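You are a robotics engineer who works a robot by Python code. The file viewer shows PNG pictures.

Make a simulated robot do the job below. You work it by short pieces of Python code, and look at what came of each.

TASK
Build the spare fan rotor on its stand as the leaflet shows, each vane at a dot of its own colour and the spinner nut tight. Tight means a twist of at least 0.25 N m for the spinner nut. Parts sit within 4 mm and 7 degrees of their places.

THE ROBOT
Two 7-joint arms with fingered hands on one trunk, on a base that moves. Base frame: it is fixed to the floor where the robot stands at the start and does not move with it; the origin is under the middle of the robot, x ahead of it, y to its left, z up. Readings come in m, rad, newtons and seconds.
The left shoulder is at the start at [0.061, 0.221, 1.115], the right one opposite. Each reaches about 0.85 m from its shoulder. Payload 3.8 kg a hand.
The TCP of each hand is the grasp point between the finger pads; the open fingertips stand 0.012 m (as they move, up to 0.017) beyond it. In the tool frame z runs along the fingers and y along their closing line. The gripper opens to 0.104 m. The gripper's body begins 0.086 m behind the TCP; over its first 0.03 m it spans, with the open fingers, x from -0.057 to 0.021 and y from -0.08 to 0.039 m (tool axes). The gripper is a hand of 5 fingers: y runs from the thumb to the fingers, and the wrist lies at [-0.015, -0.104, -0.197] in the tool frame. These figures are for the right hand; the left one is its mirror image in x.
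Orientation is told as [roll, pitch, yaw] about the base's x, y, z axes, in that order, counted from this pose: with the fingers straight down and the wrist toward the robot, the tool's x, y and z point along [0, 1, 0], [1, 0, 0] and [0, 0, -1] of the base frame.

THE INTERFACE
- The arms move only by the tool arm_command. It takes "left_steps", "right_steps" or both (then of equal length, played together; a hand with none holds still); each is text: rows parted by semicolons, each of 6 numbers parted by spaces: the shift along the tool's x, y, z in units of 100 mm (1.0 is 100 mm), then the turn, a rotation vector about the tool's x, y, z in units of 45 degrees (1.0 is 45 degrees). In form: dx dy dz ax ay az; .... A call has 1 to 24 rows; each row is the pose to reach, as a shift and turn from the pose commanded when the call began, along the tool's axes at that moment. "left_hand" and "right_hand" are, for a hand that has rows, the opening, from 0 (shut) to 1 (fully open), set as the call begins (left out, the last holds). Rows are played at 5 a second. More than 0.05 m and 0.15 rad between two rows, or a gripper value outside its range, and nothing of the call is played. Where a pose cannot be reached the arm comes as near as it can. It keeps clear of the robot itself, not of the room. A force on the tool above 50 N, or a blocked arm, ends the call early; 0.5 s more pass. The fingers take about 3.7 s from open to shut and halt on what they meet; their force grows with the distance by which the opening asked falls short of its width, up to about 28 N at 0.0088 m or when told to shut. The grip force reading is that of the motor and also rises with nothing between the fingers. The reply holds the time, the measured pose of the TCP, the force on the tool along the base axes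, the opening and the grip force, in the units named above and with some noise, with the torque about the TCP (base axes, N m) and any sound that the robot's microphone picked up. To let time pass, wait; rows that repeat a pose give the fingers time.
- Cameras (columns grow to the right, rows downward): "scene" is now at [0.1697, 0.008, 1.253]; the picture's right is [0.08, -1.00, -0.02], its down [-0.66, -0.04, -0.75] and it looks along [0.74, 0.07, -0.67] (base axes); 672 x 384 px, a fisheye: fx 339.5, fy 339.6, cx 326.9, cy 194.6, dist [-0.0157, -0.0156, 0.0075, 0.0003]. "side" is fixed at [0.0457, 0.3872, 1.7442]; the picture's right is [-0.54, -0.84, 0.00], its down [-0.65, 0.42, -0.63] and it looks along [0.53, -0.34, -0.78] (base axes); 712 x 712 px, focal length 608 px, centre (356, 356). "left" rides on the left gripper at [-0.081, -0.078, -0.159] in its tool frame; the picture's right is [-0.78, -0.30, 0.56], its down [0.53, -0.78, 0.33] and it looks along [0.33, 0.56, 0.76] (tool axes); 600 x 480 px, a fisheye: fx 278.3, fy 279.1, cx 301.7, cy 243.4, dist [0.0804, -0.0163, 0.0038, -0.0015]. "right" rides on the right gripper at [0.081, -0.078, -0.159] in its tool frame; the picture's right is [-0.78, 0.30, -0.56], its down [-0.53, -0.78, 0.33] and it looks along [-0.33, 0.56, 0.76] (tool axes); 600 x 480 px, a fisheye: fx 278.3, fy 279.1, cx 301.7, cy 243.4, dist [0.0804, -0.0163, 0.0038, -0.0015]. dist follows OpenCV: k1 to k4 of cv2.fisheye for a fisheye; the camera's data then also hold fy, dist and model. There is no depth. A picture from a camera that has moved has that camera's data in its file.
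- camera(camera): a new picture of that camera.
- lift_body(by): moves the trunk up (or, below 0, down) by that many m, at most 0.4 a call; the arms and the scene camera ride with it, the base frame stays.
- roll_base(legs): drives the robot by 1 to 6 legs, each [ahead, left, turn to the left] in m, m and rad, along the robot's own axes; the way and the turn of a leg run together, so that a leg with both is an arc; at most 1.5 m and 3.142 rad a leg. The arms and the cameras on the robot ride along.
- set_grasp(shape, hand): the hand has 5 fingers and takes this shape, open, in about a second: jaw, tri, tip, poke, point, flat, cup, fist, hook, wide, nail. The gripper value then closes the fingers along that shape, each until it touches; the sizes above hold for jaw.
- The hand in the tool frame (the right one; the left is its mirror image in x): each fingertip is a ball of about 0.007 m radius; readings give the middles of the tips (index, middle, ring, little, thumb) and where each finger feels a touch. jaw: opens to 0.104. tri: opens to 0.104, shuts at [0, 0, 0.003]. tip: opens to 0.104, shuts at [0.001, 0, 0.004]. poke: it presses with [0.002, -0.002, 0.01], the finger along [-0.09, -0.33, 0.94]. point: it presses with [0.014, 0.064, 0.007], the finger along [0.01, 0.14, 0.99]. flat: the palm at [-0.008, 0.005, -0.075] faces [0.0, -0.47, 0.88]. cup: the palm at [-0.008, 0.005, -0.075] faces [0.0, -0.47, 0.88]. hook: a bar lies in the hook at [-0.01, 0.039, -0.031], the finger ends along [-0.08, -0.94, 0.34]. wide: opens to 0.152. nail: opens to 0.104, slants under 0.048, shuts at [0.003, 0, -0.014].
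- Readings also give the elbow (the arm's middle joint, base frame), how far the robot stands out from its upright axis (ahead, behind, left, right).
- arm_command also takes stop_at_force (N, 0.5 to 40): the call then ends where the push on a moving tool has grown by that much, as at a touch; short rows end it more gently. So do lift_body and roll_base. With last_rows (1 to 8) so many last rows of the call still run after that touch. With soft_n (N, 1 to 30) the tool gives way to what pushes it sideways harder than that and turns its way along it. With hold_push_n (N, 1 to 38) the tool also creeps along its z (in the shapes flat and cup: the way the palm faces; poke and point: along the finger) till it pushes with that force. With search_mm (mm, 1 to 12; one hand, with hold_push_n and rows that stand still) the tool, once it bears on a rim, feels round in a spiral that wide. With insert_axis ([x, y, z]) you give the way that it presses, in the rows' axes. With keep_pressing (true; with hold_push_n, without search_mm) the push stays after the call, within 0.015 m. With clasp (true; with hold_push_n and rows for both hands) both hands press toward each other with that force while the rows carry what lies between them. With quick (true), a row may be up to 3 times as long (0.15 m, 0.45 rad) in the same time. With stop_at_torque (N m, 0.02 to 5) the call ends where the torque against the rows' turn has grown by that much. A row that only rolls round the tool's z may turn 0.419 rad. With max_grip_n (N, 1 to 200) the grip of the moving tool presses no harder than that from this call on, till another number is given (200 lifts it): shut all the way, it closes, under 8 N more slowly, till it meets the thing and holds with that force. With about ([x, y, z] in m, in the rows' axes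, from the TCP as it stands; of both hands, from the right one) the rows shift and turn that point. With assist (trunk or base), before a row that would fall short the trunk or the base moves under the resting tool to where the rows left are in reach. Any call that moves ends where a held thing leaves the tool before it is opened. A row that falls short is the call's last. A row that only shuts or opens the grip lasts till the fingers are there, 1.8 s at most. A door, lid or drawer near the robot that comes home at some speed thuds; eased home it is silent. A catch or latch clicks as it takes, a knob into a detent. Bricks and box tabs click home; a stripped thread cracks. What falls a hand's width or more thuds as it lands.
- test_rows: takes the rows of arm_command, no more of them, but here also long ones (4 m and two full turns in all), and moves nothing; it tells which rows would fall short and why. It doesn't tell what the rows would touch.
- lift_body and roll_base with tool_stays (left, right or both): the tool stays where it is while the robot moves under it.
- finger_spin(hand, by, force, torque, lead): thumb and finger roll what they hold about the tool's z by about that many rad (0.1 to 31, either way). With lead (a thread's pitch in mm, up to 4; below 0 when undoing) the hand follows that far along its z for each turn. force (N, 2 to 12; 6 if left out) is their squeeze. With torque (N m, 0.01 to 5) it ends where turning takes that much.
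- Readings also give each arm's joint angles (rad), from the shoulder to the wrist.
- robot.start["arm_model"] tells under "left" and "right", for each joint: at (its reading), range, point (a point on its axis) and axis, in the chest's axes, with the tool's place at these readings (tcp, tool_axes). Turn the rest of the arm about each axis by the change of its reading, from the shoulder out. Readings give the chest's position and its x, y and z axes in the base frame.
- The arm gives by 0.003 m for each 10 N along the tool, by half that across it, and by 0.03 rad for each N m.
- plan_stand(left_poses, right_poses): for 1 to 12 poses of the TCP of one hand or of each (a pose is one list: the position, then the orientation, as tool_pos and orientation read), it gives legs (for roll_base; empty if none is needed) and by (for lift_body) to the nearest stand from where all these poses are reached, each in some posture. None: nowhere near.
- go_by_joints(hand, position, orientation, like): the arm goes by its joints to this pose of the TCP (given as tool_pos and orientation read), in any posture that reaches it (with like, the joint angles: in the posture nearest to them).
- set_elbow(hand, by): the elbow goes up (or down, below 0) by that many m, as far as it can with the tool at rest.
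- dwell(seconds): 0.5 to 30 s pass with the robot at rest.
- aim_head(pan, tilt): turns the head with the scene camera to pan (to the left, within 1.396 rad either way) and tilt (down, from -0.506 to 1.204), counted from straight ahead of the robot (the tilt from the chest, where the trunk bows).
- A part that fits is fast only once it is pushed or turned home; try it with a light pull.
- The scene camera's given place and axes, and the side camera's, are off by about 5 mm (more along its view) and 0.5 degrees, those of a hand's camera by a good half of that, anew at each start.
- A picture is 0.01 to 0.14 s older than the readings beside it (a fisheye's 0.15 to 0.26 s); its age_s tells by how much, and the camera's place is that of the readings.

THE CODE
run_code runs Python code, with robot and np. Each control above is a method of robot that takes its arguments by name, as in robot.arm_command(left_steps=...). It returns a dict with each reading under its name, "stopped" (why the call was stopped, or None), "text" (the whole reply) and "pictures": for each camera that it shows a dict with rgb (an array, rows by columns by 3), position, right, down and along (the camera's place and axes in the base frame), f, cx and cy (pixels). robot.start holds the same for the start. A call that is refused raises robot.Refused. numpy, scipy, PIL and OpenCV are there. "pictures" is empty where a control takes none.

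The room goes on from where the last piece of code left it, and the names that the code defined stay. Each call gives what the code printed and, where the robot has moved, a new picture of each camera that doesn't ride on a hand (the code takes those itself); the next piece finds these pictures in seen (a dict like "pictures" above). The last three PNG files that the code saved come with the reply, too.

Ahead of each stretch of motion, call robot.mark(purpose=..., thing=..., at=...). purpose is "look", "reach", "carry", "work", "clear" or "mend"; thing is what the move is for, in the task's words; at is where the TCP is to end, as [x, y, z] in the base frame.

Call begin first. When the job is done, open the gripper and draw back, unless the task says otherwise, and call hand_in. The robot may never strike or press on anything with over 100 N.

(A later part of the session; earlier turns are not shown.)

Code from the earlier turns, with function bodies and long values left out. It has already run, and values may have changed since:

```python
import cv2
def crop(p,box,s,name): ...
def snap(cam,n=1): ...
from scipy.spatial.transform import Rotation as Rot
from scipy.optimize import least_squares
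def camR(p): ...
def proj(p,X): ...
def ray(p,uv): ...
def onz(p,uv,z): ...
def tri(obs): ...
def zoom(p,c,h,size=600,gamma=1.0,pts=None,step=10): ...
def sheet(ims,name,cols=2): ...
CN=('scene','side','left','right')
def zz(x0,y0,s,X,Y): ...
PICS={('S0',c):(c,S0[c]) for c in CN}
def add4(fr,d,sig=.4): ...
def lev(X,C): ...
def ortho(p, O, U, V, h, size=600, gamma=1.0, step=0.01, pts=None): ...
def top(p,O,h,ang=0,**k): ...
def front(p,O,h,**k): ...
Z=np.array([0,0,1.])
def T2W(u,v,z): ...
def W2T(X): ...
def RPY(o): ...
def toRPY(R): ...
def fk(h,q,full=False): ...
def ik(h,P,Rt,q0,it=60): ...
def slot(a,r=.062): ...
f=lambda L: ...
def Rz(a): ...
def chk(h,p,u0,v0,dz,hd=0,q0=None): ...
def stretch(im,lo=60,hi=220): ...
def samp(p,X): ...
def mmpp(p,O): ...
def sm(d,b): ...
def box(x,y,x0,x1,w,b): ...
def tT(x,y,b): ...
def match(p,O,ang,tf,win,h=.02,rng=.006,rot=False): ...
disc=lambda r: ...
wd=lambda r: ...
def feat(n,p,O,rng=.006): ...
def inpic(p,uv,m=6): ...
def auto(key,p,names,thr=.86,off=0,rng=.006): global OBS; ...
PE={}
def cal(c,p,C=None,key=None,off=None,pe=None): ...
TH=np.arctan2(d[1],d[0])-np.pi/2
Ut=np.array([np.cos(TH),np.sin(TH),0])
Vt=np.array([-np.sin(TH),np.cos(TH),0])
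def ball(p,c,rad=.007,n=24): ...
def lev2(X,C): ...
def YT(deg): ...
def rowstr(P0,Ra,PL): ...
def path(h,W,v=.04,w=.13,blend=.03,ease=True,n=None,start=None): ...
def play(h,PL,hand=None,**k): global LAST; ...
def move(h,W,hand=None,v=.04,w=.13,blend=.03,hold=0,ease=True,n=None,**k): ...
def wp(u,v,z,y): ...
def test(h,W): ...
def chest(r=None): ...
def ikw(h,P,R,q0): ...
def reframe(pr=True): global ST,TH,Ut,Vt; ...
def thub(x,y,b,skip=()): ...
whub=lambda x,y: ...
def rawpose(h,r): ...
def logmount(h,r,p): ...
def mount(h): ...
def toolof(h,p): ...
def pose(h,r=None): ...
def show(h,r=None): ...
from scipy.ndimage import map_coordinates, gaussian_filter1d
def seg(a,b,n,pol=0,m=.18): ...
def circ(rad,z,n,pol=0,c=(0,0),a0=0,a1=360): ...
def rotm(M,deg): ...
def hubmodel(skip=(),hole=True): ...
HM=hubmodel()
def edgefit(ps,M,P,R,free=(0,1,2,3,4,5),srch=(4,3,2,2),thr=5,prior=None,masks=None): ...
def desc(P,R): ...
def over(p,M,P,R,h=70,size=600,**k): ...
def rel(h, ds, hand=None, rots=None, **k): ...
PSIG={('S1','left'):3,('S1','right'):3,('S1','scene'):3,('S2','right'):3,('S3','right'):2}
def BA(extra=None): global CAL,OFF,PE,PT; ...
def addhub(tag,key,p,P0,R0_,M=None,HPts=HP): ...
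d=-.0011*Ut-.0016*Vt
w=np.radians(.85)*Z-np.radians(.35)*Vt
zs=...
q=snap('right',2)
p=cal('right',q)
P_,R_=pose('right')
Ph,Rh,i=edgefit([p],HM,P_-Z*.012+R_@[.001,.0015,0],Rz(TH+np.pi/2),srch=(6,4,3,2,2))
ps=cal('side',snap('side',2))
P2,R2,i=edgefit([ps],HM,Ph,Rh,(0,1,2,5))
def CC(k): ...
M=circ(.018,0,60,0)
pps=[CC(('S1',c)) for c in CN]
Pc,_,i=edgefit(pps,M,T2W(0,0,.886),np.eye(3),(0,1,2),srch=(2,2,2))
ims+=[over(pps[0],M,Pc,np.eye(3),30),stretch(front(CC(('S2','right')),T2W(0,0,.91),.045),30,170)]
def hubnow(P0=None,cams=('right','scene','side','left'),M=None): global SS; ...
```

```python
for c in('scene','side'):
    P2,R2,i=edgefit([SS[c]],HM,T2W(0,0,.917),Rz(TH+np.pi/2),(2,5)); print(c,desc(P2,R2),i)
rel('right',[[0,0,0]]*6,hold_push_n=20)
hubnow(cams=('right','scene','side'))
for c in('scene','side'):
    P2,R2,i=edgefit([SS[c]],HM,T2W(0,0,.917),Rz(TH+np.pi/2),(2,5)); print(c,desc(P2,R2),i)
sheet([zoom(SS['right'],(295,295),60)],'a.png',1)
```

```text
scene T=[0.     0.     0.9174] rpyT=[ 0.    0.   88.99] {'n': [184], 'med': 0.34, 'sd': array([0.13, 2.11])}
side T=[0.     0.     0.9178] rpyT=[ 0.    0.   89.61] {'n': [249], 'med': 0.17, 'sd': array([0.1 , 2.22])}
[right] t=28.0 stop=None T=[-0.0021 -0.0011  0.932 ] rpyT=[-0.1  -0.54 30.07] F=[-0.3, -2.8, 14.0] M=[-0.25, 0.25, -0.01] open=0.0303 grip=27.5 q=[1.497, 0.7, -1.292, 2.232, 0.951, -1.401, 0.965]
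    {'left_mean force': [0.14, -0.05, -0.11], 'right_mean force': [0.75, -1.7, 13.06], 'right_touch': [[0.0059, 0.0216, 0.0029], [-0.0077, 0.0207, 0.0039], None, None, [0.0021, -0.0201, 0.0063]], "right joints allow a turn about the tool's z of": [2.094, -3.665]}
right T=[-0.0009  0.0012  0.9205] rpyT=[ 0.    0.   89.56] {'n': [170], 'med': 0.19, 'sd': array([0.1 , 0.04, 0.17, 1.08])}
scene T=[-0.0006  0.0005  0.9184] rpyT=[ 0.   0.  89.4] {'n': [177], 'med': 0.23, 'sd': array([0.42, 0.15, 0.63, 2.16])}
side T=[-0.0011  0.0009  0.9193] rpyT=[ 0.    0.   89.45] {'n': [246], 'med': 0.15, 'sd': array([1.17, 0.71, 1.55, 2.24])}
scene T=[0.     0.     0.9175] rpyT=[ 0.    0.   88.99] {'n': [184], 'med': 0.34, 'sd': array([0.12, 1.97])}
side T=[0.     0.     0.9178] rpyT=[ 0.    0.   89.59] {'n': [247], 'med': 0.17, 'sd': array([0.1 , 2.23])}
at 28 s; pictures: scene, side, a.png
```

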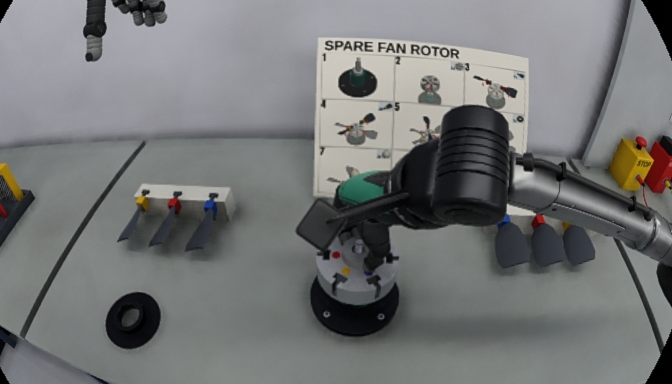

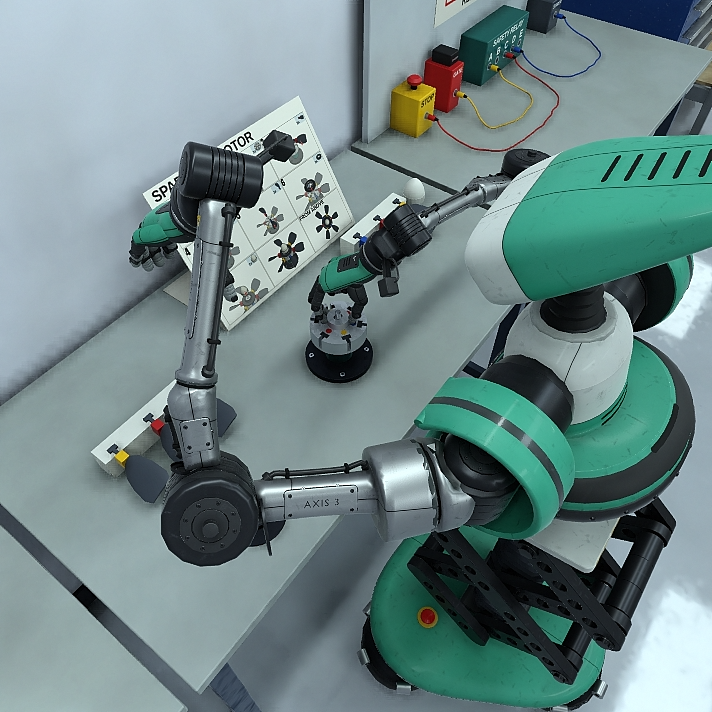

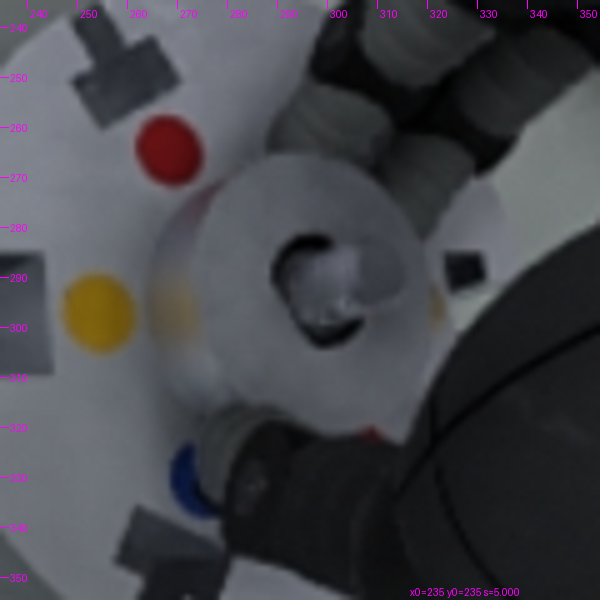

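```python
P_,R_=pose('right')
robot.mark(purpose='clear',thing='hub',at=list(P_+Z*.05-Vt*.02))
rel('right',[Z*z-Vt*v for z,v in((.002,0),(.0035,0),(.0042,0),(.005,0),(.009,0),(.02,0),(.036,.003),(.049,.011),(.055,.02))],hand=.75)
robot.mark(purpose='reach',thing='red vane',at=list(T2W(.127,-.33,.865)))
LAST=robot.set_grasp(shape='tip',hand='right'); show('right'); print(LAST['right_fingertips'])
hubnow()
S5={c:snap(c,3) for c in CN}
test('right',[wp(.127,-.33,.93,-90),wp(.127,-.33,.865,-90),wp(.127,-.33,.93,-90),wp(0,-.062,.96,0),wp(0,-.062,.91,0)])
crop(S5['right'],(0,0,600,480),2,'a.png')
```

```text
[right] t=30.4 stop=None T=[-0.0026 -0.0223  0.9794] rpyT=[-0.11 -0.51 30.01] F=[-0.2, 0.0, 0.8] M=[0.01, 0.02, -0.02] open=0.0767 grip=0.0 q=[1.559, 0.747, -1.185, 2.251, 1.093, -1.461, 0.913]
    {"right joints allow a turn about the tool's z of": [2.793, -3.665]}
[right] t=31.3 stop=None T=[-0.0026 -0.0223  0.9792] rpyT=[-0.12 -0.49 30.  ] F=[0.1, -0.5, 0.3] M=[-0.02, 0.02, 0.01] open=0.1011 grip=0.0 q=[1.559, 0.747, -1.185, 2.251, 1.093, -1.463, 0.915]
[[0.0009, 0.0572, 0.0038], [-0.0092, -0.0034, -0.0457], [-0.0246, -0.0069, -0.057], [-0.0357, -0.0082, -0.0612], [0.0002, -0.0589, 0.0022]]
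right T=[-0.0013 -0.0001  0.9208] rpyT=[ 0.    0.   89.54] {'n': [240], 'med': 0.13, 'sd': array([0.09, 0.04, 0.18, 0.92])}
scene T=[-0.0011  0.0006  0.9191] rpyT=[ 0.    0.   89.61] {'n': [234], 'med': 0.18, 'sd': array([0.32, 0.11, 0.45, 1.7 ])}
side T=[-0.0013  0.0012  0.9197] rpyT=[ 0.    0.   89.53] {'n': [249], 'med': 0.09, 'sd': array([1.02, 0.63, 1.35, 1.93])}
left T=[-0.0018  0.0017  0.9211] rpyT=[ 0.    0.   89.56] {'n': [263], 'med': 0.28, 'sd': array([0.15, 0.21, 0.63, 1.95])}
['every row is in reach']
at 31 s; pictures: scene, side, a.png
```

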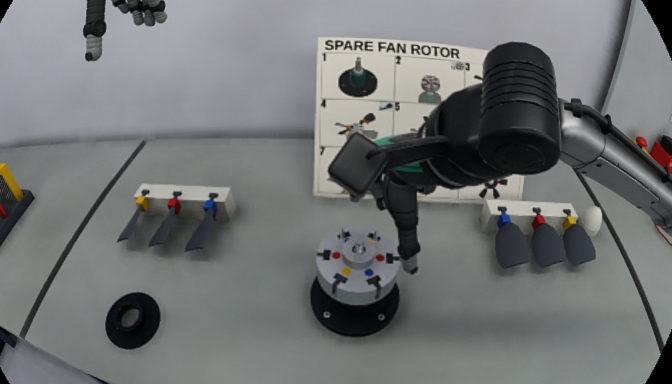

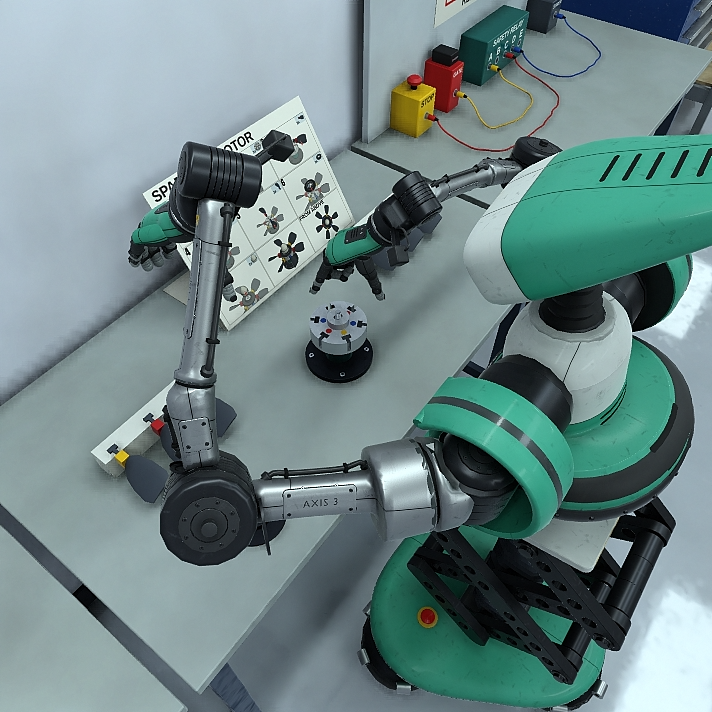

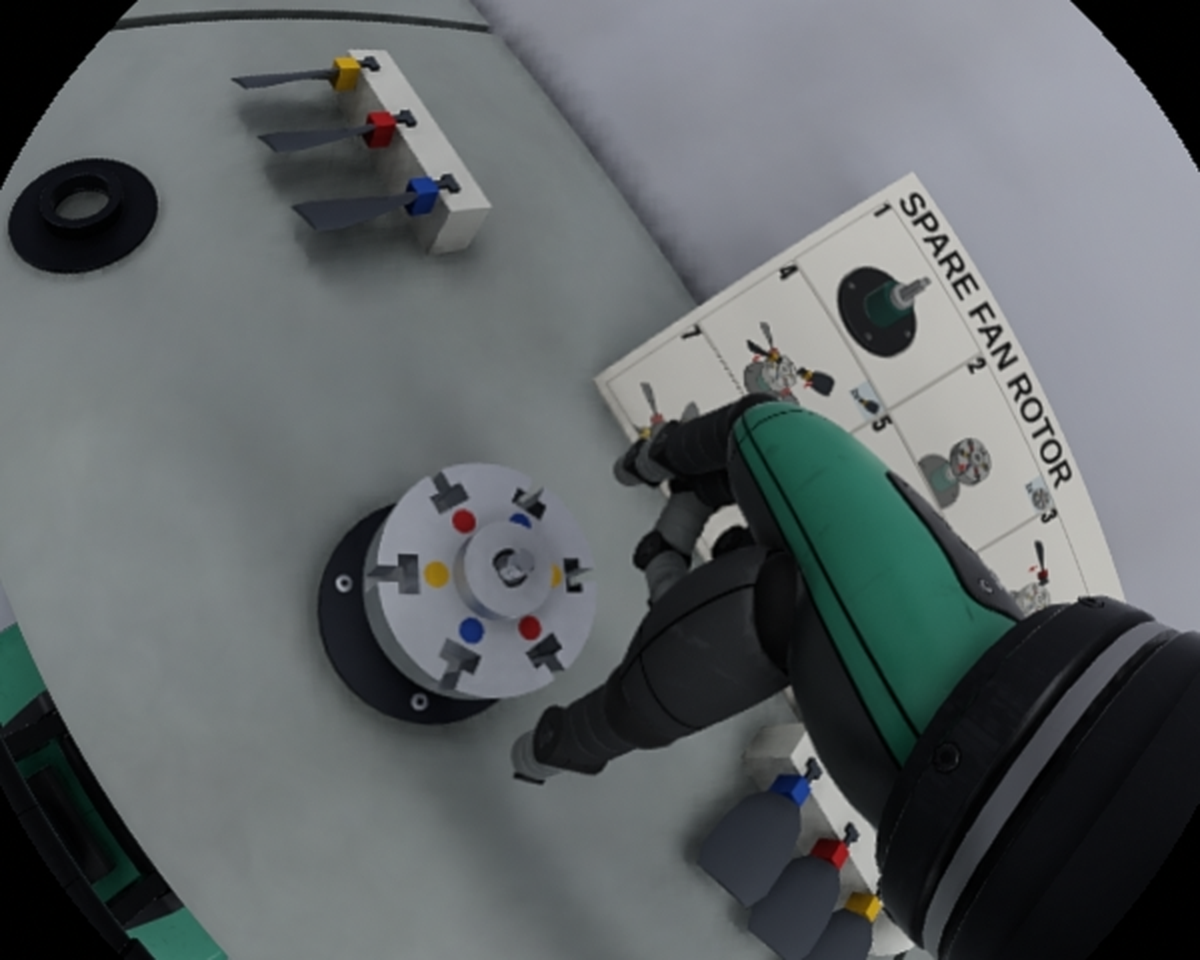

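```python
C5={c:cal(c,S5[c]) for c in CN}
for c in CN:
    PICS[('S5',c)]=(c,S5[c]); addhub('h5_',('S5',c),C5[c],T2W(0,0,.918),Rz(TH+np.pi/2))
    auto(('S5',c),C5[c],['sA','sB','sC','sD','LTy','LTr','LTb','RTy','RTr','RTb'],thr=.88 if c!='side' else .8,rng=.003)
PSIG.update({('S4','right'):3,('S5','right'):3})
s=BA(lev2); reframe()
for k in PE: print(k,np.round(PE[k]*1e3,1))
p=CC(('S5','right'))
sheet([ortho(p,PT['LTb']-.008*Vt-.02*Ut,Ut,Z,.04),top(p,PT['LTb']-.02*Ut,.04,np.degrees(TH)),ortho(p,PT['RTb']+.008*Vt-.02*Ut,-Ut,Z,.04),top(p,PT['RTb']-.02*Ut,.04,np.degrees(TH))],'a.png')
```

```text
('S5', 'scene') T=[-0.0011  0.0006  0.9191] rpyT=[ 0.    0.   89.61] [234] 0.18
('S5', 'scene') sB:[-0.3  0.2]/0.94 sC:[0.1 0.2]/0.97 LTy:[-0.3  0.1]/0.96 LTr:[-0.4  0.1]/0.96 LTb:[0.2 0.2]/0.97 RTy:[ 0.2 -0.2]/0.95 RTr:[0.4 0. ]/0.95 RTb:[0.  0.2]/0.97
('S5', 'side') T=[-0.0013  0.0012  0.9197] rpyT=[ 0.    0.   89.54] [249] 0.09
('S5', 'side') sA:[ 0.3 -0.2]/0.86 sC:[ 0.3 -0.3]/0.84 LTy:[0.1 0.1]/0.92 LTr:[-0.1  0. ]/0.93
('S5', 'left') T=[-0.0018  0.0017  0.9211] rpyT=[ 0.    0.   89.57] [263] 0.28
('S5', 'left') sA:[-1.8  0. ]/0.93 sB:[-2.1 -0.5]/0.93 LTy:[-1.8 -0.2]/0.99 LTr:[-1.9 -0. ]/0.99 LTb:[-1.9 -0.2]/0.99 RTb:[-2. -0.]/0.97
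('S5', 'right') T=[-0.0013 -0.0001  0.9207] rpyT=[ 0.    0.   89.54] [240] 0.12
('S5', 'right') sB:[-0.6 -0.1]/0.93 sC:[-0.3 -0.8]/0.94 LTy:[0.1 3.2]/0.89 LTr:[0.  2.5]/0.90 LTb:[0.2 2.2]/0.92 RTr:[ 1.4 -2.4]/0.92 RTb:[ 0.4 -2. ]/0.90
rms 0.6912117217813398 max 5.848873570747628 off [-0.      0.0005  0.0005]
scene [ 0.1 -2.3  4.1 -1.3 -2.9  0. ] [0.7 0.9 0.8 1.4 1.3 1. ]
side [-1.4  0.3  5.7 -5.3  6.2  4. ] [1.6 1.5 1.5 1.3 1.4 1.3]
left [ 0.1  2.6 -3.5  1.3  8.3  2.8] [0.6 0.6 1.  1.5 1.5 1.2]
right [ 1.  -1.7 -0.2  0.4 -1.9  4.4] [0.5 0.5 0.9 1.1 1.2 1.1]
[0.6801 0.0085 0.    ] 19.672447639250286
LTb [0.1504 0.256  0.8696]; LTr [0.1502 0.3313 0.8696]; LTy [0.1501 0.4066 0.8696]; Lbl [0.1739 0.4316 0.8693]; Lbr [0.1748 0.2302 0.869 ]; Lfl [0.1371 0.431  0.8693]; Lfr [0.1368 0.2304 0.869 ]; RTb [ 0.15   -0.2551  0.8698]; RTr [ 0.1503 -0.3304  0.8696]; RTy [ 0.1504 -0.4054  0.8696]; Rbl [ 0.174  -0.2295  0.8694]; Rbr [ 0.1739 -0.43    0.8693]; Rfl [ 0.1392 -0.2297  0.8691]; b1 [-0.0926 -0.3849  0.848 ]; hole [-0.1017 -0.4101  0.8621]; lfBL [0.213  0.0848 0.8233]; lfTL [0.3636 0.0845 1.0835]; lfTR [ 0.3632 -0.3359  1.084 ]; r1 [-0.1192 -0.3893  0.8482]; sA [0.0377 0.0377 0.8306]; sB [-0.0379  0.0376  0.8306]; sC [-0.0377 -0.0378  0.8305]; tip [ 0.0001 -0.      0.9458]; y1 [-0.075  -0.4052  0.8481]; y2 [-0.1284 -0.4149  0.8481]; sD [ 0.0379 -0.0376  0.8305]; h3_0 [-0.1309 -0.3687  0.8616]; h3_1 [-0.1563 -0.3391  0.8474]; h3_2 [-0.1692 -0.376   0.8476]; h3_3 [-0.1437 -0.4054  0.8477]; h4_0 [0.0012 0.0015 0.9973]; h4_1 [0.0017 0.0405 0.9832]; h4_2 [-0.0324  0.0215  0.9835]; h4_3 [-0.0331 -0.0175  0.9837]; h5_0 [-0.0006  0.0004  0.9331]; h5_1 [-0.0003  0.0395  0.919 ]; h5_2 [-0.0343  0.0202  0.919 ]; h5_3 [-0.0347 -0.0189  0.9191]
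('S0', 'left') [ 0.3  0.2  0.1 -1.1  1.9  0.5]
('S0', 'right') [-0.  -0.1 -0.2  0.1 -0.5 -0. ]
('S0', 'scene') [-0.  -0.1 -0.1 -0.2 -0.1  0.2]
('S0', 'side') [ 0. -0.  0.  0.  0.  0.]
('S1', 'left') [-0.5  0.5 -0.2  0.7 -0.9  0. ]
('S1', 'right') [-0.1  0.4 -1.3  0.1 -1.7 -0.8]
('S1', 'scene') [-0.3  0.2 -0.5  0.2 -0.2 -0.1]
('S1', 'side') [ 0. -0. -0.  0.  0.  0.]
('S2', 'right') [ 0.2  0.3 -0.6 -0.5  2.1  1.5]
('S3', 'right') [-0.4  0.  -0.2  0.  -0.2 -0. ]
('S3', 'scene') [ 0.2  0.   0.3  0.  -0.1 -0.2]
('S4', 'left') [ 0.  -0.  -0.3  0.1 -0.  -0.2]
('S4', 'right') [ 0.4  0.   1.7 -0.   0.7 -0.2]
('S4', 'scene') [ 0.1 -0.   0.  -0.1  0.   0.1]
('S4', 'side') [-0.   0.   0.  -0.  -0.1 -0. ]
('S5', 'left') [-0.1 -0.6  0.1  0.5 -0.1 -0.3]
('S5', 'right') [-0.4 -0.1  0.9 -0.1  0.1 -0. ]
('S5', 'scene') [ 0.1 -0.1  0.  -0.   0.   0.1]
('S5', 'side') [ 0. -0. -0.  0.  0. -0.]
at 31 s; pictures: a.png
```

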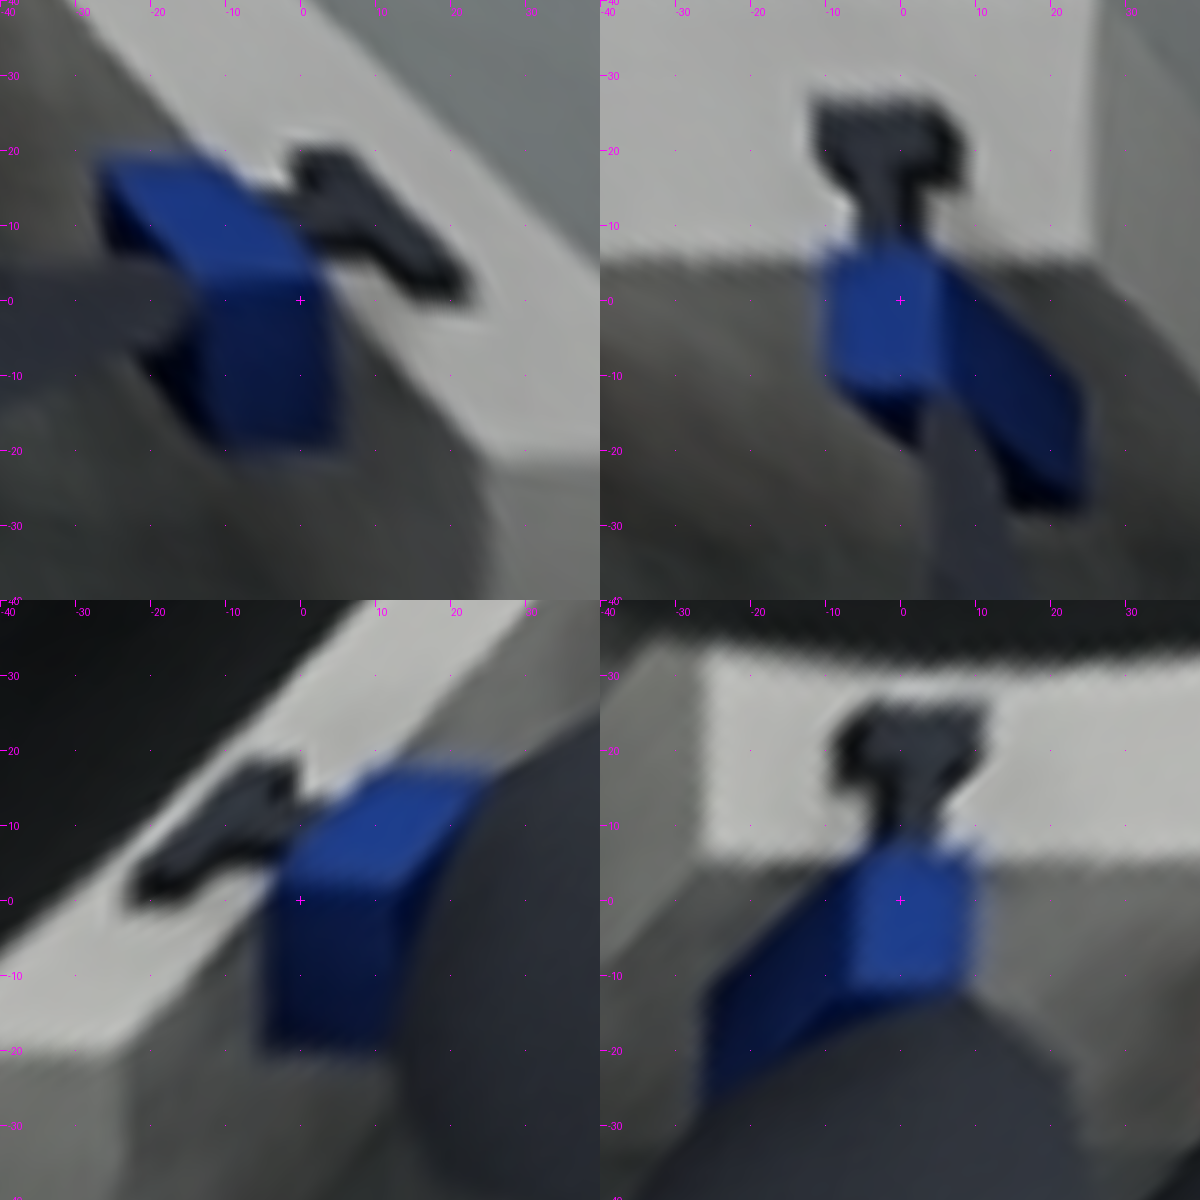

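```python
move('right',[wp(.08,-.25,.97,-65),wp(.126,-.3303,.915,-90),wp(.126,-.3303,.893,-90)],hand=.36,v=.04,w=.135,blend=.03,hold=2)
print(LAST['right_fingertips'])
S6={c:snap(c,3) for c in CN}; p=cal('right',S6['right'])
sheet([zoom(p,(290,300),120,step=20),top(p,PT['RTr']-.01*Ut+.001*Z,.03,np.degrees(TH)),top(p,PT['RTb']-.01*Ut+.001*Z,.03,np.degrees(TH),step=.005),top(p,PT['RTy']-.01*Ut+.001*Z,.03,np.degrees(TH))],'a.png')
```

```text
[right] t=35.4 stop=None T=[ 0.1275 -0.3309  0.893 ] rpyT=[ -0.05   0.15 -89.88] F=[-0.2, 0.1, 0.1] M=[0.01, -0.02, 0.01] open=0.0346 grip=0.1 q=[1.876, 0.819, -1.815, 1.536, 1.168, -1.841, 2.241]
    {'left_mean force': [-0.23, 0.25, 0.0], 'right_mean force': [0.08, 0.03, -0.47], "right joints allow a turn about the tool's z of": [1.222, -4.189]}
[[0.0004, 0.0247, 0.0039], [-0.0089, -0.0039, -0.0469], [-0.0246, -0.0069, -0.057], [-0.037, -0.0079, -0.062], [0.0003, -0.0272, 0.0028]]
at 35 s; pictures: scene, side, a.png
```

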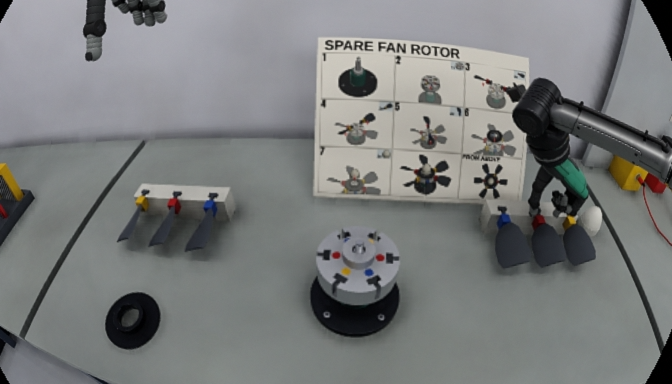

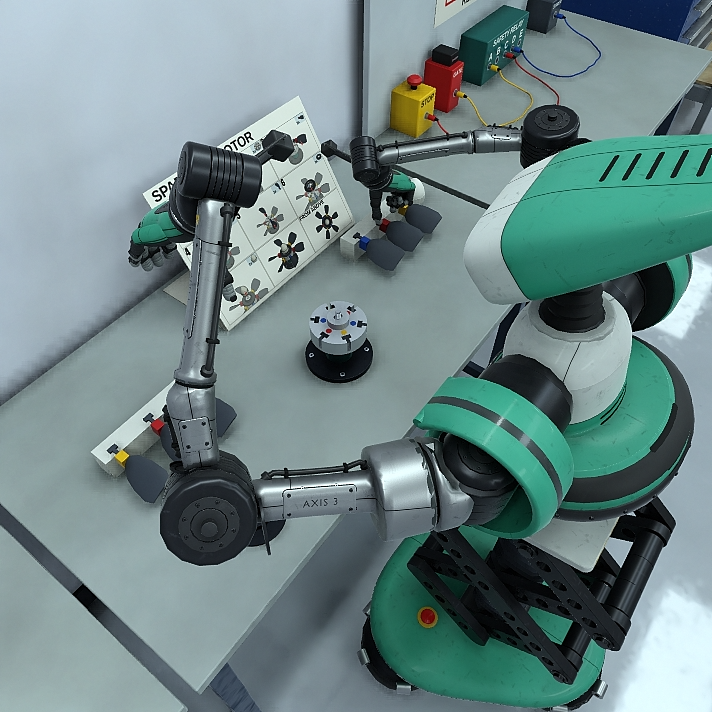

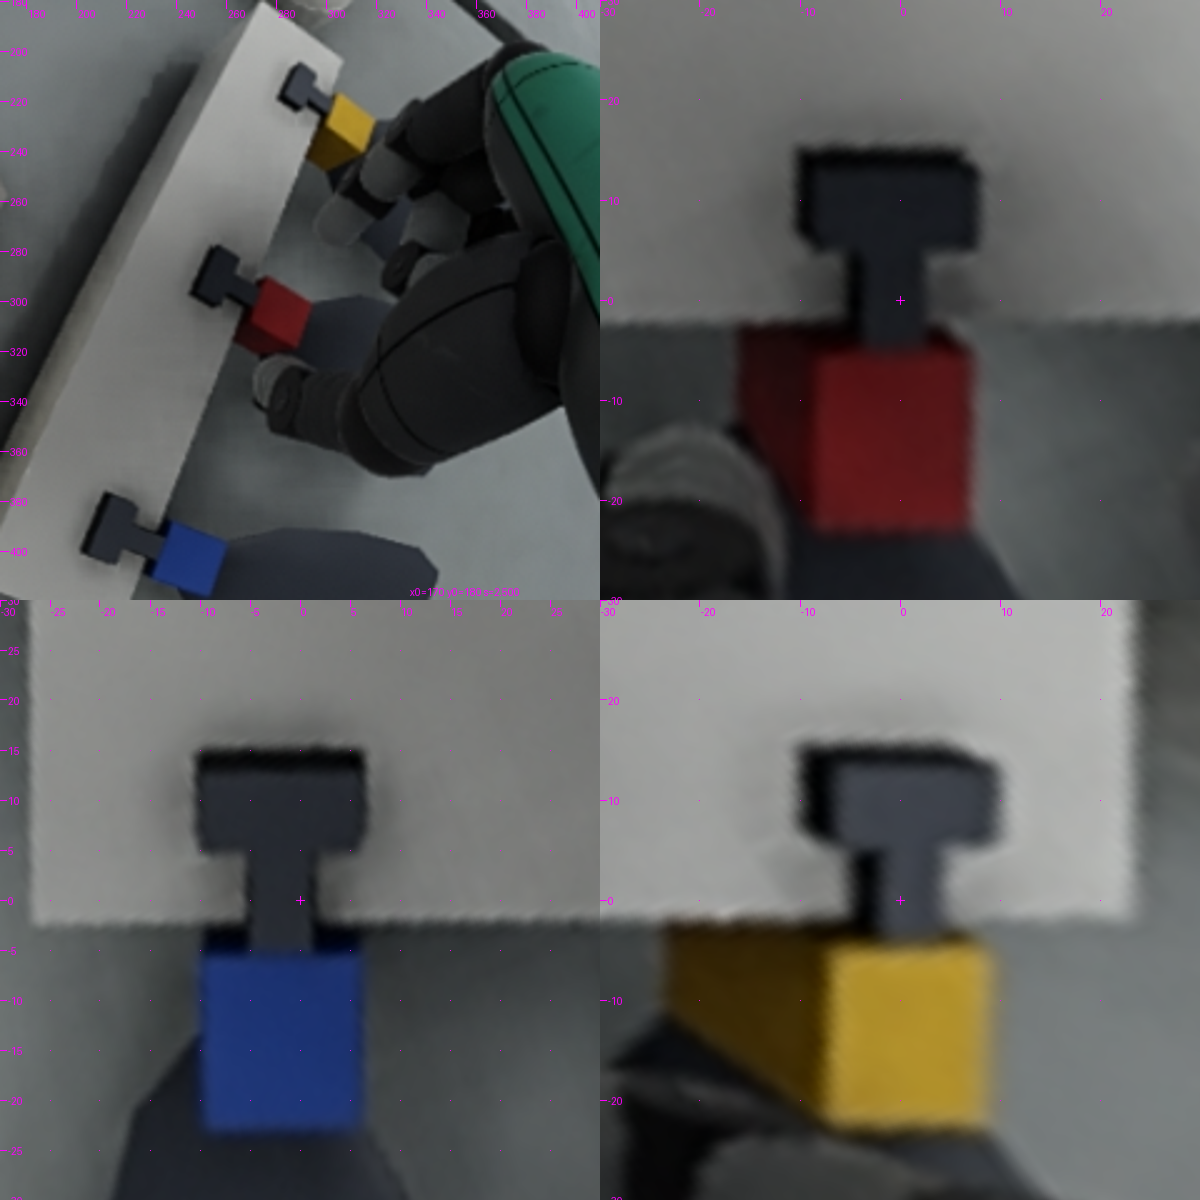

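```python
VH=.022
VB=[(-.004,.004,.008),(.004,.014,.003),(.014,.032,.008)]
OUT=[(-.004,.008),(-.004,-.008),(.004,-.008),(.004,-.003),(.014,-.003),(.014,-.008),(.032,-.008),(.032,.008),(.014,.008),(.014,.003),(.004,.003),(.004,.008)]
VM=[]
for a,b in zip(OUT,OUT[1:]+OUT[:1]):
    L=np.hypot(a[0]-b[0],a[1]-b[1]); n=max(2,int(L/.0016))
    for z in(0,-VH): VM.append(seg([*a,z],[*b,z],n,0,min(.4,.0014/L)))
    VM.append(seg([*a,0],[*a,-VH],9,0,.12))
VM.append(seg([.014,-.003,0],[.014,.003,0],3)); VM=np.vstack(VM)
def hitbox(X,c,lo,hi):
    d=c-X; t1=(lo-X)/d;t2=(hi-X)/d; return np.maximum(np.minimum(t1,t2).max(1),0)<np.maximum(t1,t2).min(1)
def hitball(X,c,o,rad):
    d=c-X; d/=np.linalg.norm(d,axis=1)[:,None]; t=np.maximum(((o-X)*d).sum(1),0); return np.linalg.norm(X+d*t[:,None]-o,axis=1)<rad
def handballs(h):
    P_,R_=pose(h); T=np.array(LAST[h+'_fingertips']); B=[]
    for t in np.linspace(0,1,14):
        B.append((T[4]*(1-t)+t*np.array([0,-.036,-.085]),.0085+.013*t))
        B.append((T[0]*(1-t)+t*np.array([0,T[0][1]*.5+.032,-.05]),.008+.004*t))
    return [(P_+R_@o,rad) for o,rad in B]
def vis(p,P,R,M,balls=(),boxes=()):
    c=(p['position']-P)@R; ok=np.ones(len(M),bool); e=1e-4
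    for x0,x1,w in boxes: ok&=~hitbox(M[:,:3],c,np.array([x0+e,-w+e,-VH+e]),np.array([x1-e,w-e,-e]))
    X=P+M[:,:3]@R.T
    for o,rad in balls: ok&=~hitball(X,p['position'],o,rad)
    return M[ok]
def rackmodel(p,P,R,balls):
    c=(p['position']-P)@R; M=VM[VM[:,2]==0]
    M=M[(M[:,0]>.0139)|((abs(M[:,3])>.9)&(M[:,1]*np.sign(c[1])<0))|((abs(M[:,0]-.004)<1e-5))]
    return vis(p,P,R,M,balls)
def fitrack(h,p,names,z=None,off=(0,0)):
    Bl=handballs(h); Rv=Rz(TH+np.pi); P0=PT[names[0]]*[1,1,0]+Z*(z or .874)+off[0]*Ut+off[1]*Vt; Ms=[]
    for n in names:
        dy=-np.round((PT[n]-PT[names[0]])@Vt/.075)*.075; M=rackmodel(p,P0+Rv@[0,dy,0],Rv,Bl).copy(); M[:,1]+=dy; Ms.append(M)
    M=np.vstack(Ms); P2,R2,i=edgefit([p],M,P0,Rv,(0,1,5) if z else (0,1,2,4,5),srch=(4,3,2,1.5,1.5),thr=3,prior=np.array([.01,.01,.01,.03,.03,.03])); print(names[0],desc(P2,R2),i)
    return P2,R2,over(p,M,P2,R2,120 if len(names)>1 else 50,step=20)
Pv,Rv,im=fitrack('right',p,['RTr','RTb','RTy'],off=(.0015,.002))
sheet([im.resize((1000,1000))],'a.png',1)
```

```text
RTr T=[ 0.1503 -0.328   0.8743] rpyT=[   0.98    2.66 -179.17] {'n': [174], 'med': 0.17, 'sd': array([0.07, 0.07, 0.11, 3.88, 0.94])}
at 35 s; pictures: a.png
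```

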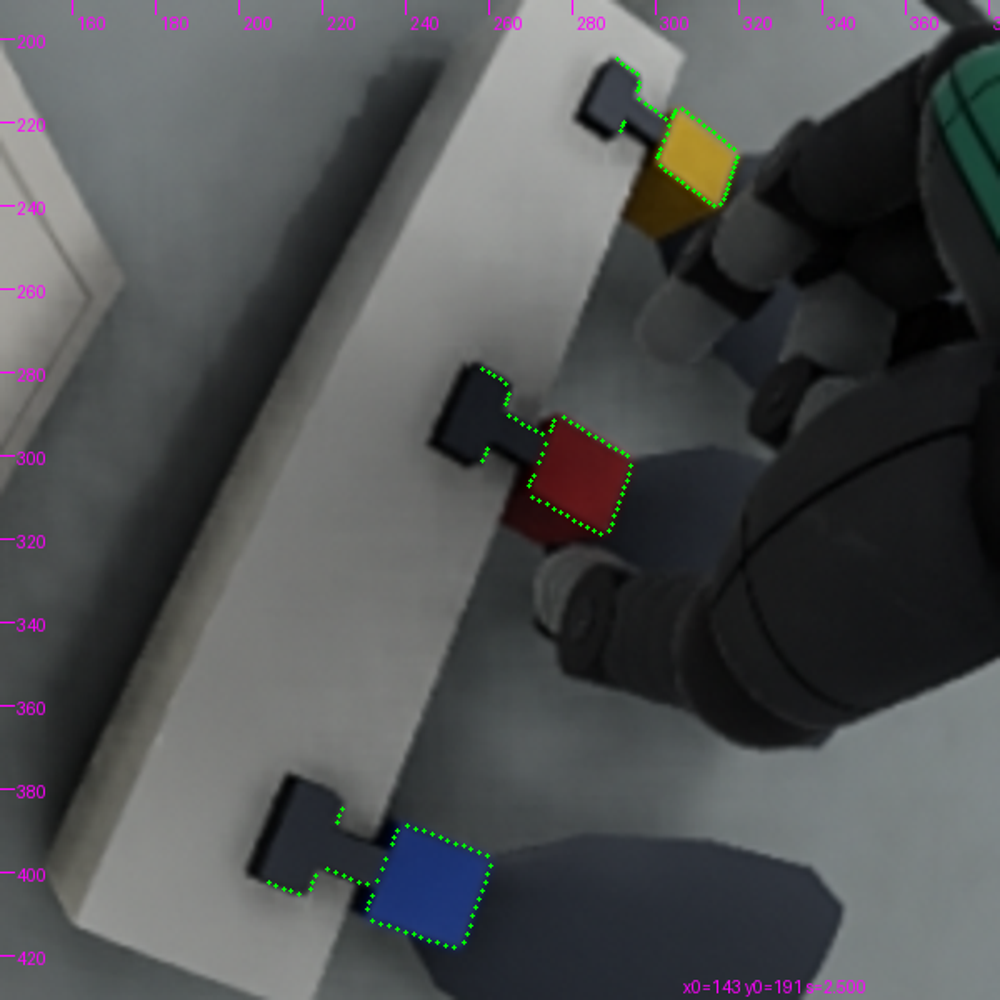

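```python
import inspect
def edgefit(ps,M,P,R,free=(0,1,2,3,4,5),srch=(4,3,2,2),thr=5,prior=None):
    # shifts along table axes, turns about the thing's own axes
    P=np.array(P,float);R=np.array(R,float);free=list(free);P00=P.copy();R00=R.copy(); A=np.c_[Ut,Vt,Z]
    for L in srch:
        D=[]
        for j,p in enumerate(ps):
            Mj=M[j] if isinstance(M,list) else M
            X=P+Mj[:,:3]@R.T; uv=proj(p,X); tg=proj(p,X+1e-4*Mj[:,3:6]@R.T)-uv; tg/=np.linalg.norm(tg,axis=1)[:,None]; nr=np.c_[-tg[:,1],tg[:,0]]
            s=np.arange(-L-1,L+1.01,.25); G=0
            for o in(-.7,0,.7):
                w=(uv[:,None]+o*tg[:,None]+s[None,:,None]*nr[:,None]).astype(np.float32); G=G+cv2.remap(p['rgb'].astype(np.float32),w[...,0],w[...,1],cv2.INTER_CUBIC)/3
            G=gaussian_filter1d(G,2,axis=1,order=1)*4; g=np.where(Mj[:,6:7]==0,np.linalg.norm(G,axis=2)/1.732,G.mean(2)*Mj[:,6:7])
            k=np.argmax(g[:,3:-3],1)+3; i=np.arange(len(k)); a,b,c=g[i,k-1],g[i,k],g[i,k+1]
            ok=(b>thr)&(b>a)&(b>c)&(uv>3).all(1)&(uv<np.array(p['rgb'].shape[1::-1])-3).all(1)
            off=s[k]+.125*(a-c)/(a-2*b+c-1e-9); D.append((p,Mj[ok,:3],(uv+off[:,None]*nr)[ok],nr[ok]))
        def up(x):
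            d=np.zeros(6);d[free]=x; return P+A@d[:3],R@cv2.Rodrigues(d[3:])[0]
        def f(x):
            P2,R2=up(x); r=[((proj(p,P2+m@R2.T)-e)*n).sum(1) for p,m,e,n in D]
            if prior is not None: r.append(np.r_[(P2-P00)@A,cv2.Rodrigues(R00.T@R2)[0].ravel()]/prior*.3)
            return np.concatenate(r)
        so=least_squares(f,np.zeros(len(free)),x_scale=.001,loss='cauchy',f_scale=max(.35,(L-2)*.6)); P,R=up(so.x)
    sd=np.sqrt(np.diag(np.linalg.pinv(so.jac.T@so.jac)))*.3
    return P,R,dict(n=[len(d[1]) for d in D],med=round(float(np.median(abs(so.fun))),2),sd=np.round(sd*1e3,2))
Pv,Rv,im=fitrack('right',p,['RTr','RTb','RTy'],off=(.0015,.002))
Rg=YT(-90); G=Pv+Rv@[.023,0,-.0105]-Rg@[.0004,0,.0035]; print(W2T(G))
robot.mark(purpose='reach',thing='red vane',at=list(G))
move('right',[(G,Rg)],hand=.27,v=.012)
print(LAST['right_fingertips'])
q=cal('right',snap('right',2)); P2,R2,im=fitrack('right',q,['RTr','RTb','RTy'],off=(.0005,.002))
if LAST['stopped'] is None and 'right_touch' not in LAST and np.linalg.norm((P2-Pv)[:2])<.002:
    rel('right',[[0,0,0]],hand=0); print(LAST['right_fingertips'])
q=cal('right',snap('right',2))
sheet([im,zoom(q,(300,290),60,gamma=.7)],'a.png')
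```

```text
RTr T=[ 0.1506 -0.3281  0.8756] rpyT=[   0.01    3.86 -179.61] {'n': [173], 'med': 0.15, 'sd': array([0.06, 0.05, 0.13, 4.64, 0.62])}
[ 0.128  -0.3282  0.8671]
[right] t=36.7 stop=None T=[ 0.1271 -0.3279  0.8667] rpyT=[ -0.11   0.01 -89.86] F=[-0.9, 0.5, -0.5] M=[-0.02, -0.03, 0.02] open=0.0273 grip=0.0 q=[1.827, 0.806, -1.822, 1.527, 1.145, -1.805, 2.269]
    {"right joints allow a turn about the tool's z of": [1.222, -4.538]}
[[-0.0003, 0.021, 0.0035], [-0.0089, -0.0039, -0.0469], [-0.0251, -0.0069, -0.0544], [-0.0359, -0.0076, -0.0622], [0.0, -0.0228, 0.0023]]
RTr T=[ 0.1504 -0.3283  0.8748] rpyT=[   0.01    3.61 -179.83] {'n': [163], 'med': 0.17, 'sd': array([0.06, 0.05, 0.13, 4.6 , 0.62])}
[right] t=38.2 stop=None T=[ 0.1265 -0.3293  0.8661] rpyT=[ -0.03  -0.03 -89.9 ] F=[0.4, -1.5, 0.0] M=[-0.05, 0.01, 0.0] open=0.0087 grip=27.9 q=[1.826, 0.808, -1.822, 1.527, 1.145, -1.805, 2.269]
    {'left_mean force': [0.11, 0.04, 0.21], 'right_mean force': [0.02, -0.76, 0.28], 'right_touch': [[0.0011, 0.0088, 0.0038], None, None, None, [0.0001, -0.0071, 0.0014]], "right joints allow a turn about the tool's z of": [1.222, -4.538]}
[[0.0011, 0.0122, 0.004], [-0.0086, -0.0031, -0.0521], [-0.0253, -0.0071, -0.0613], [-0.0358, -0.0067, -0.0659], [0.0007, -0.0117, 0.002]]
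at 38 s; pictures: scene, side, a.png
```

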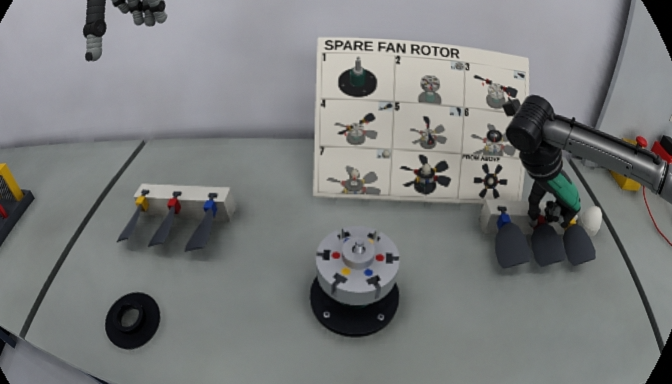

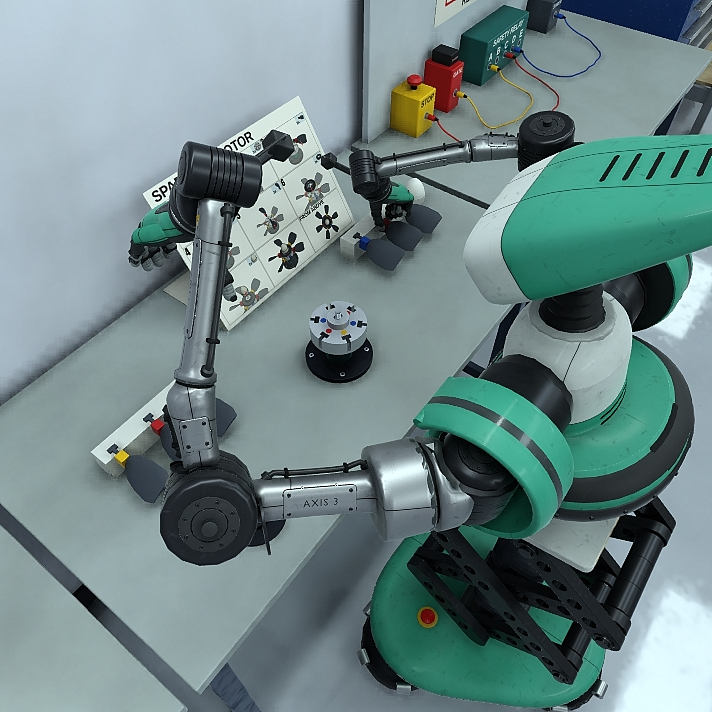

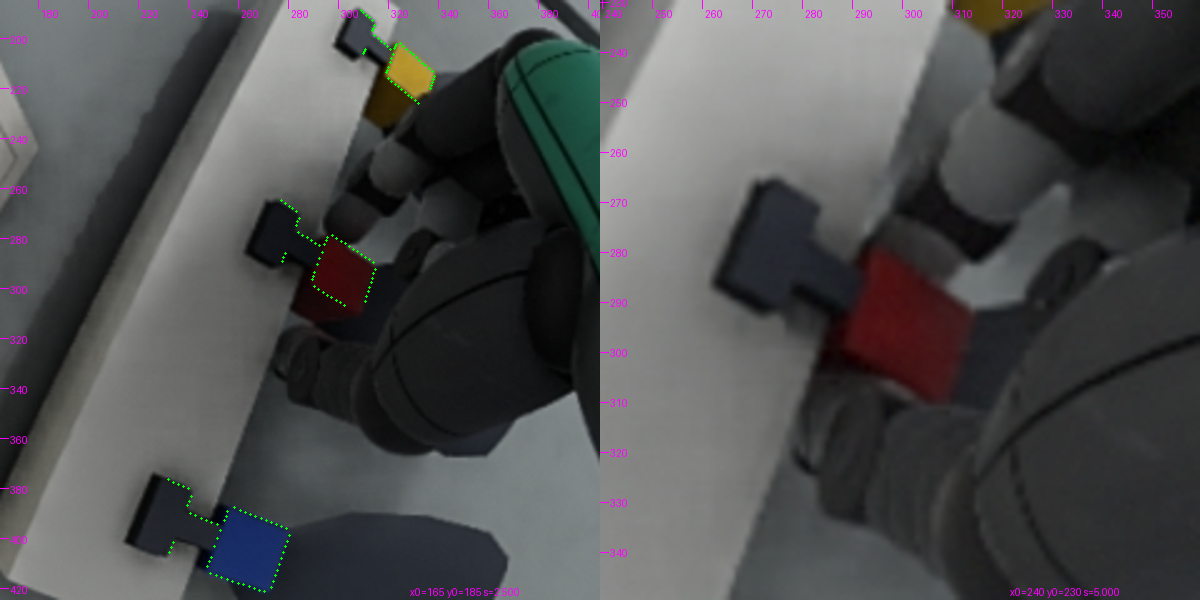

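```python
robot.mark(purpose='carry',thing='red vane',at=list(T2W(0,-.062,.912)))
rel('right',[Z*z for z in(.003,.008,.013,.018,.023,.028,.033)],stop_at_force=12)
print(LAST['right_fingertips'])
def vnom(h):
    # vane in the tool frame
    sx=1 if h=='right' else -1
    return np.array([sx*.024,0,-.009]),np.array([[-sx,0,0],[0,sx,0],[0,0,-1.]]).T@Rot.from_euler('y',3,degrees=True).as_matrix()
def fitheld(h,q,g=None,srch=(4,3,2,1.5,1.5)):
    p=cal(h,q); P_,R_=toolof(h,q); t,Rt=g or vnom(h); Pv=P_+R_@t;Rv=R_@Rt; Bl=handballs(h)
    M=vis(p,Pv,Rv,VM,Bl,VB); Pv,Rv,i=edgefit([p],M,Pv,Rv,srch=srch,thr=1.5,prior=np.array([.003,.003,.002,.1,.15,.1]))
    print('vane',desc(Pv,Rv),i,'in tool',(Pv-P_)@R_)
    return Pv,Rv,over(p,M,Pv,Rv,40,gamma=.6)
q=snap('right',4); Pv,Rv,im=fitheld('right',q)
sheet([im,zoom(cal('right',q),(285,290),40,gamma=.6)],'a.png')
```

```text
[right] t=39.9 stop=None T=[ 0.1252 -0.3285  0.8993] rpyT=[ -0.08  -0.01 -89.98] F=[0.1, 0.0, -0.8] M=[0.02, -0.03, 0.02] open=0.0084 grip=27.6 q=[1.892, 0.817, -1.819, 1.546, 1.178, -1.852, 2.244]
    {'right_touch': [[0.0006, 0.0086, 0.0042], None, None, None, [0.0, -0.0075, 0.002]], "right joints allow a turn about the tool's z of": [1.222, -4.538]}
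[[0.0011, 0.0122, 0.004], [-0.008, -0.0016, -0.0599], [-0.0247, -0.0043, -0.0653], [-0.0372, -0.0047, -0.0709], [0.0007, -0.0117, 0.002]]
vane T=[ 0.1485 -0.3294  0.9069] rpyT=[ -2.73   3.71 179.22] {'n': [130], 'med': 0.14, 'sd': array([0.2 , 0.26, 0.5 , 6.75, 4.94, 4.3 ])} in tool [ 0.0233  0.0009 -0.0077]
at 40 s; pictures: scene, side, a.png
```

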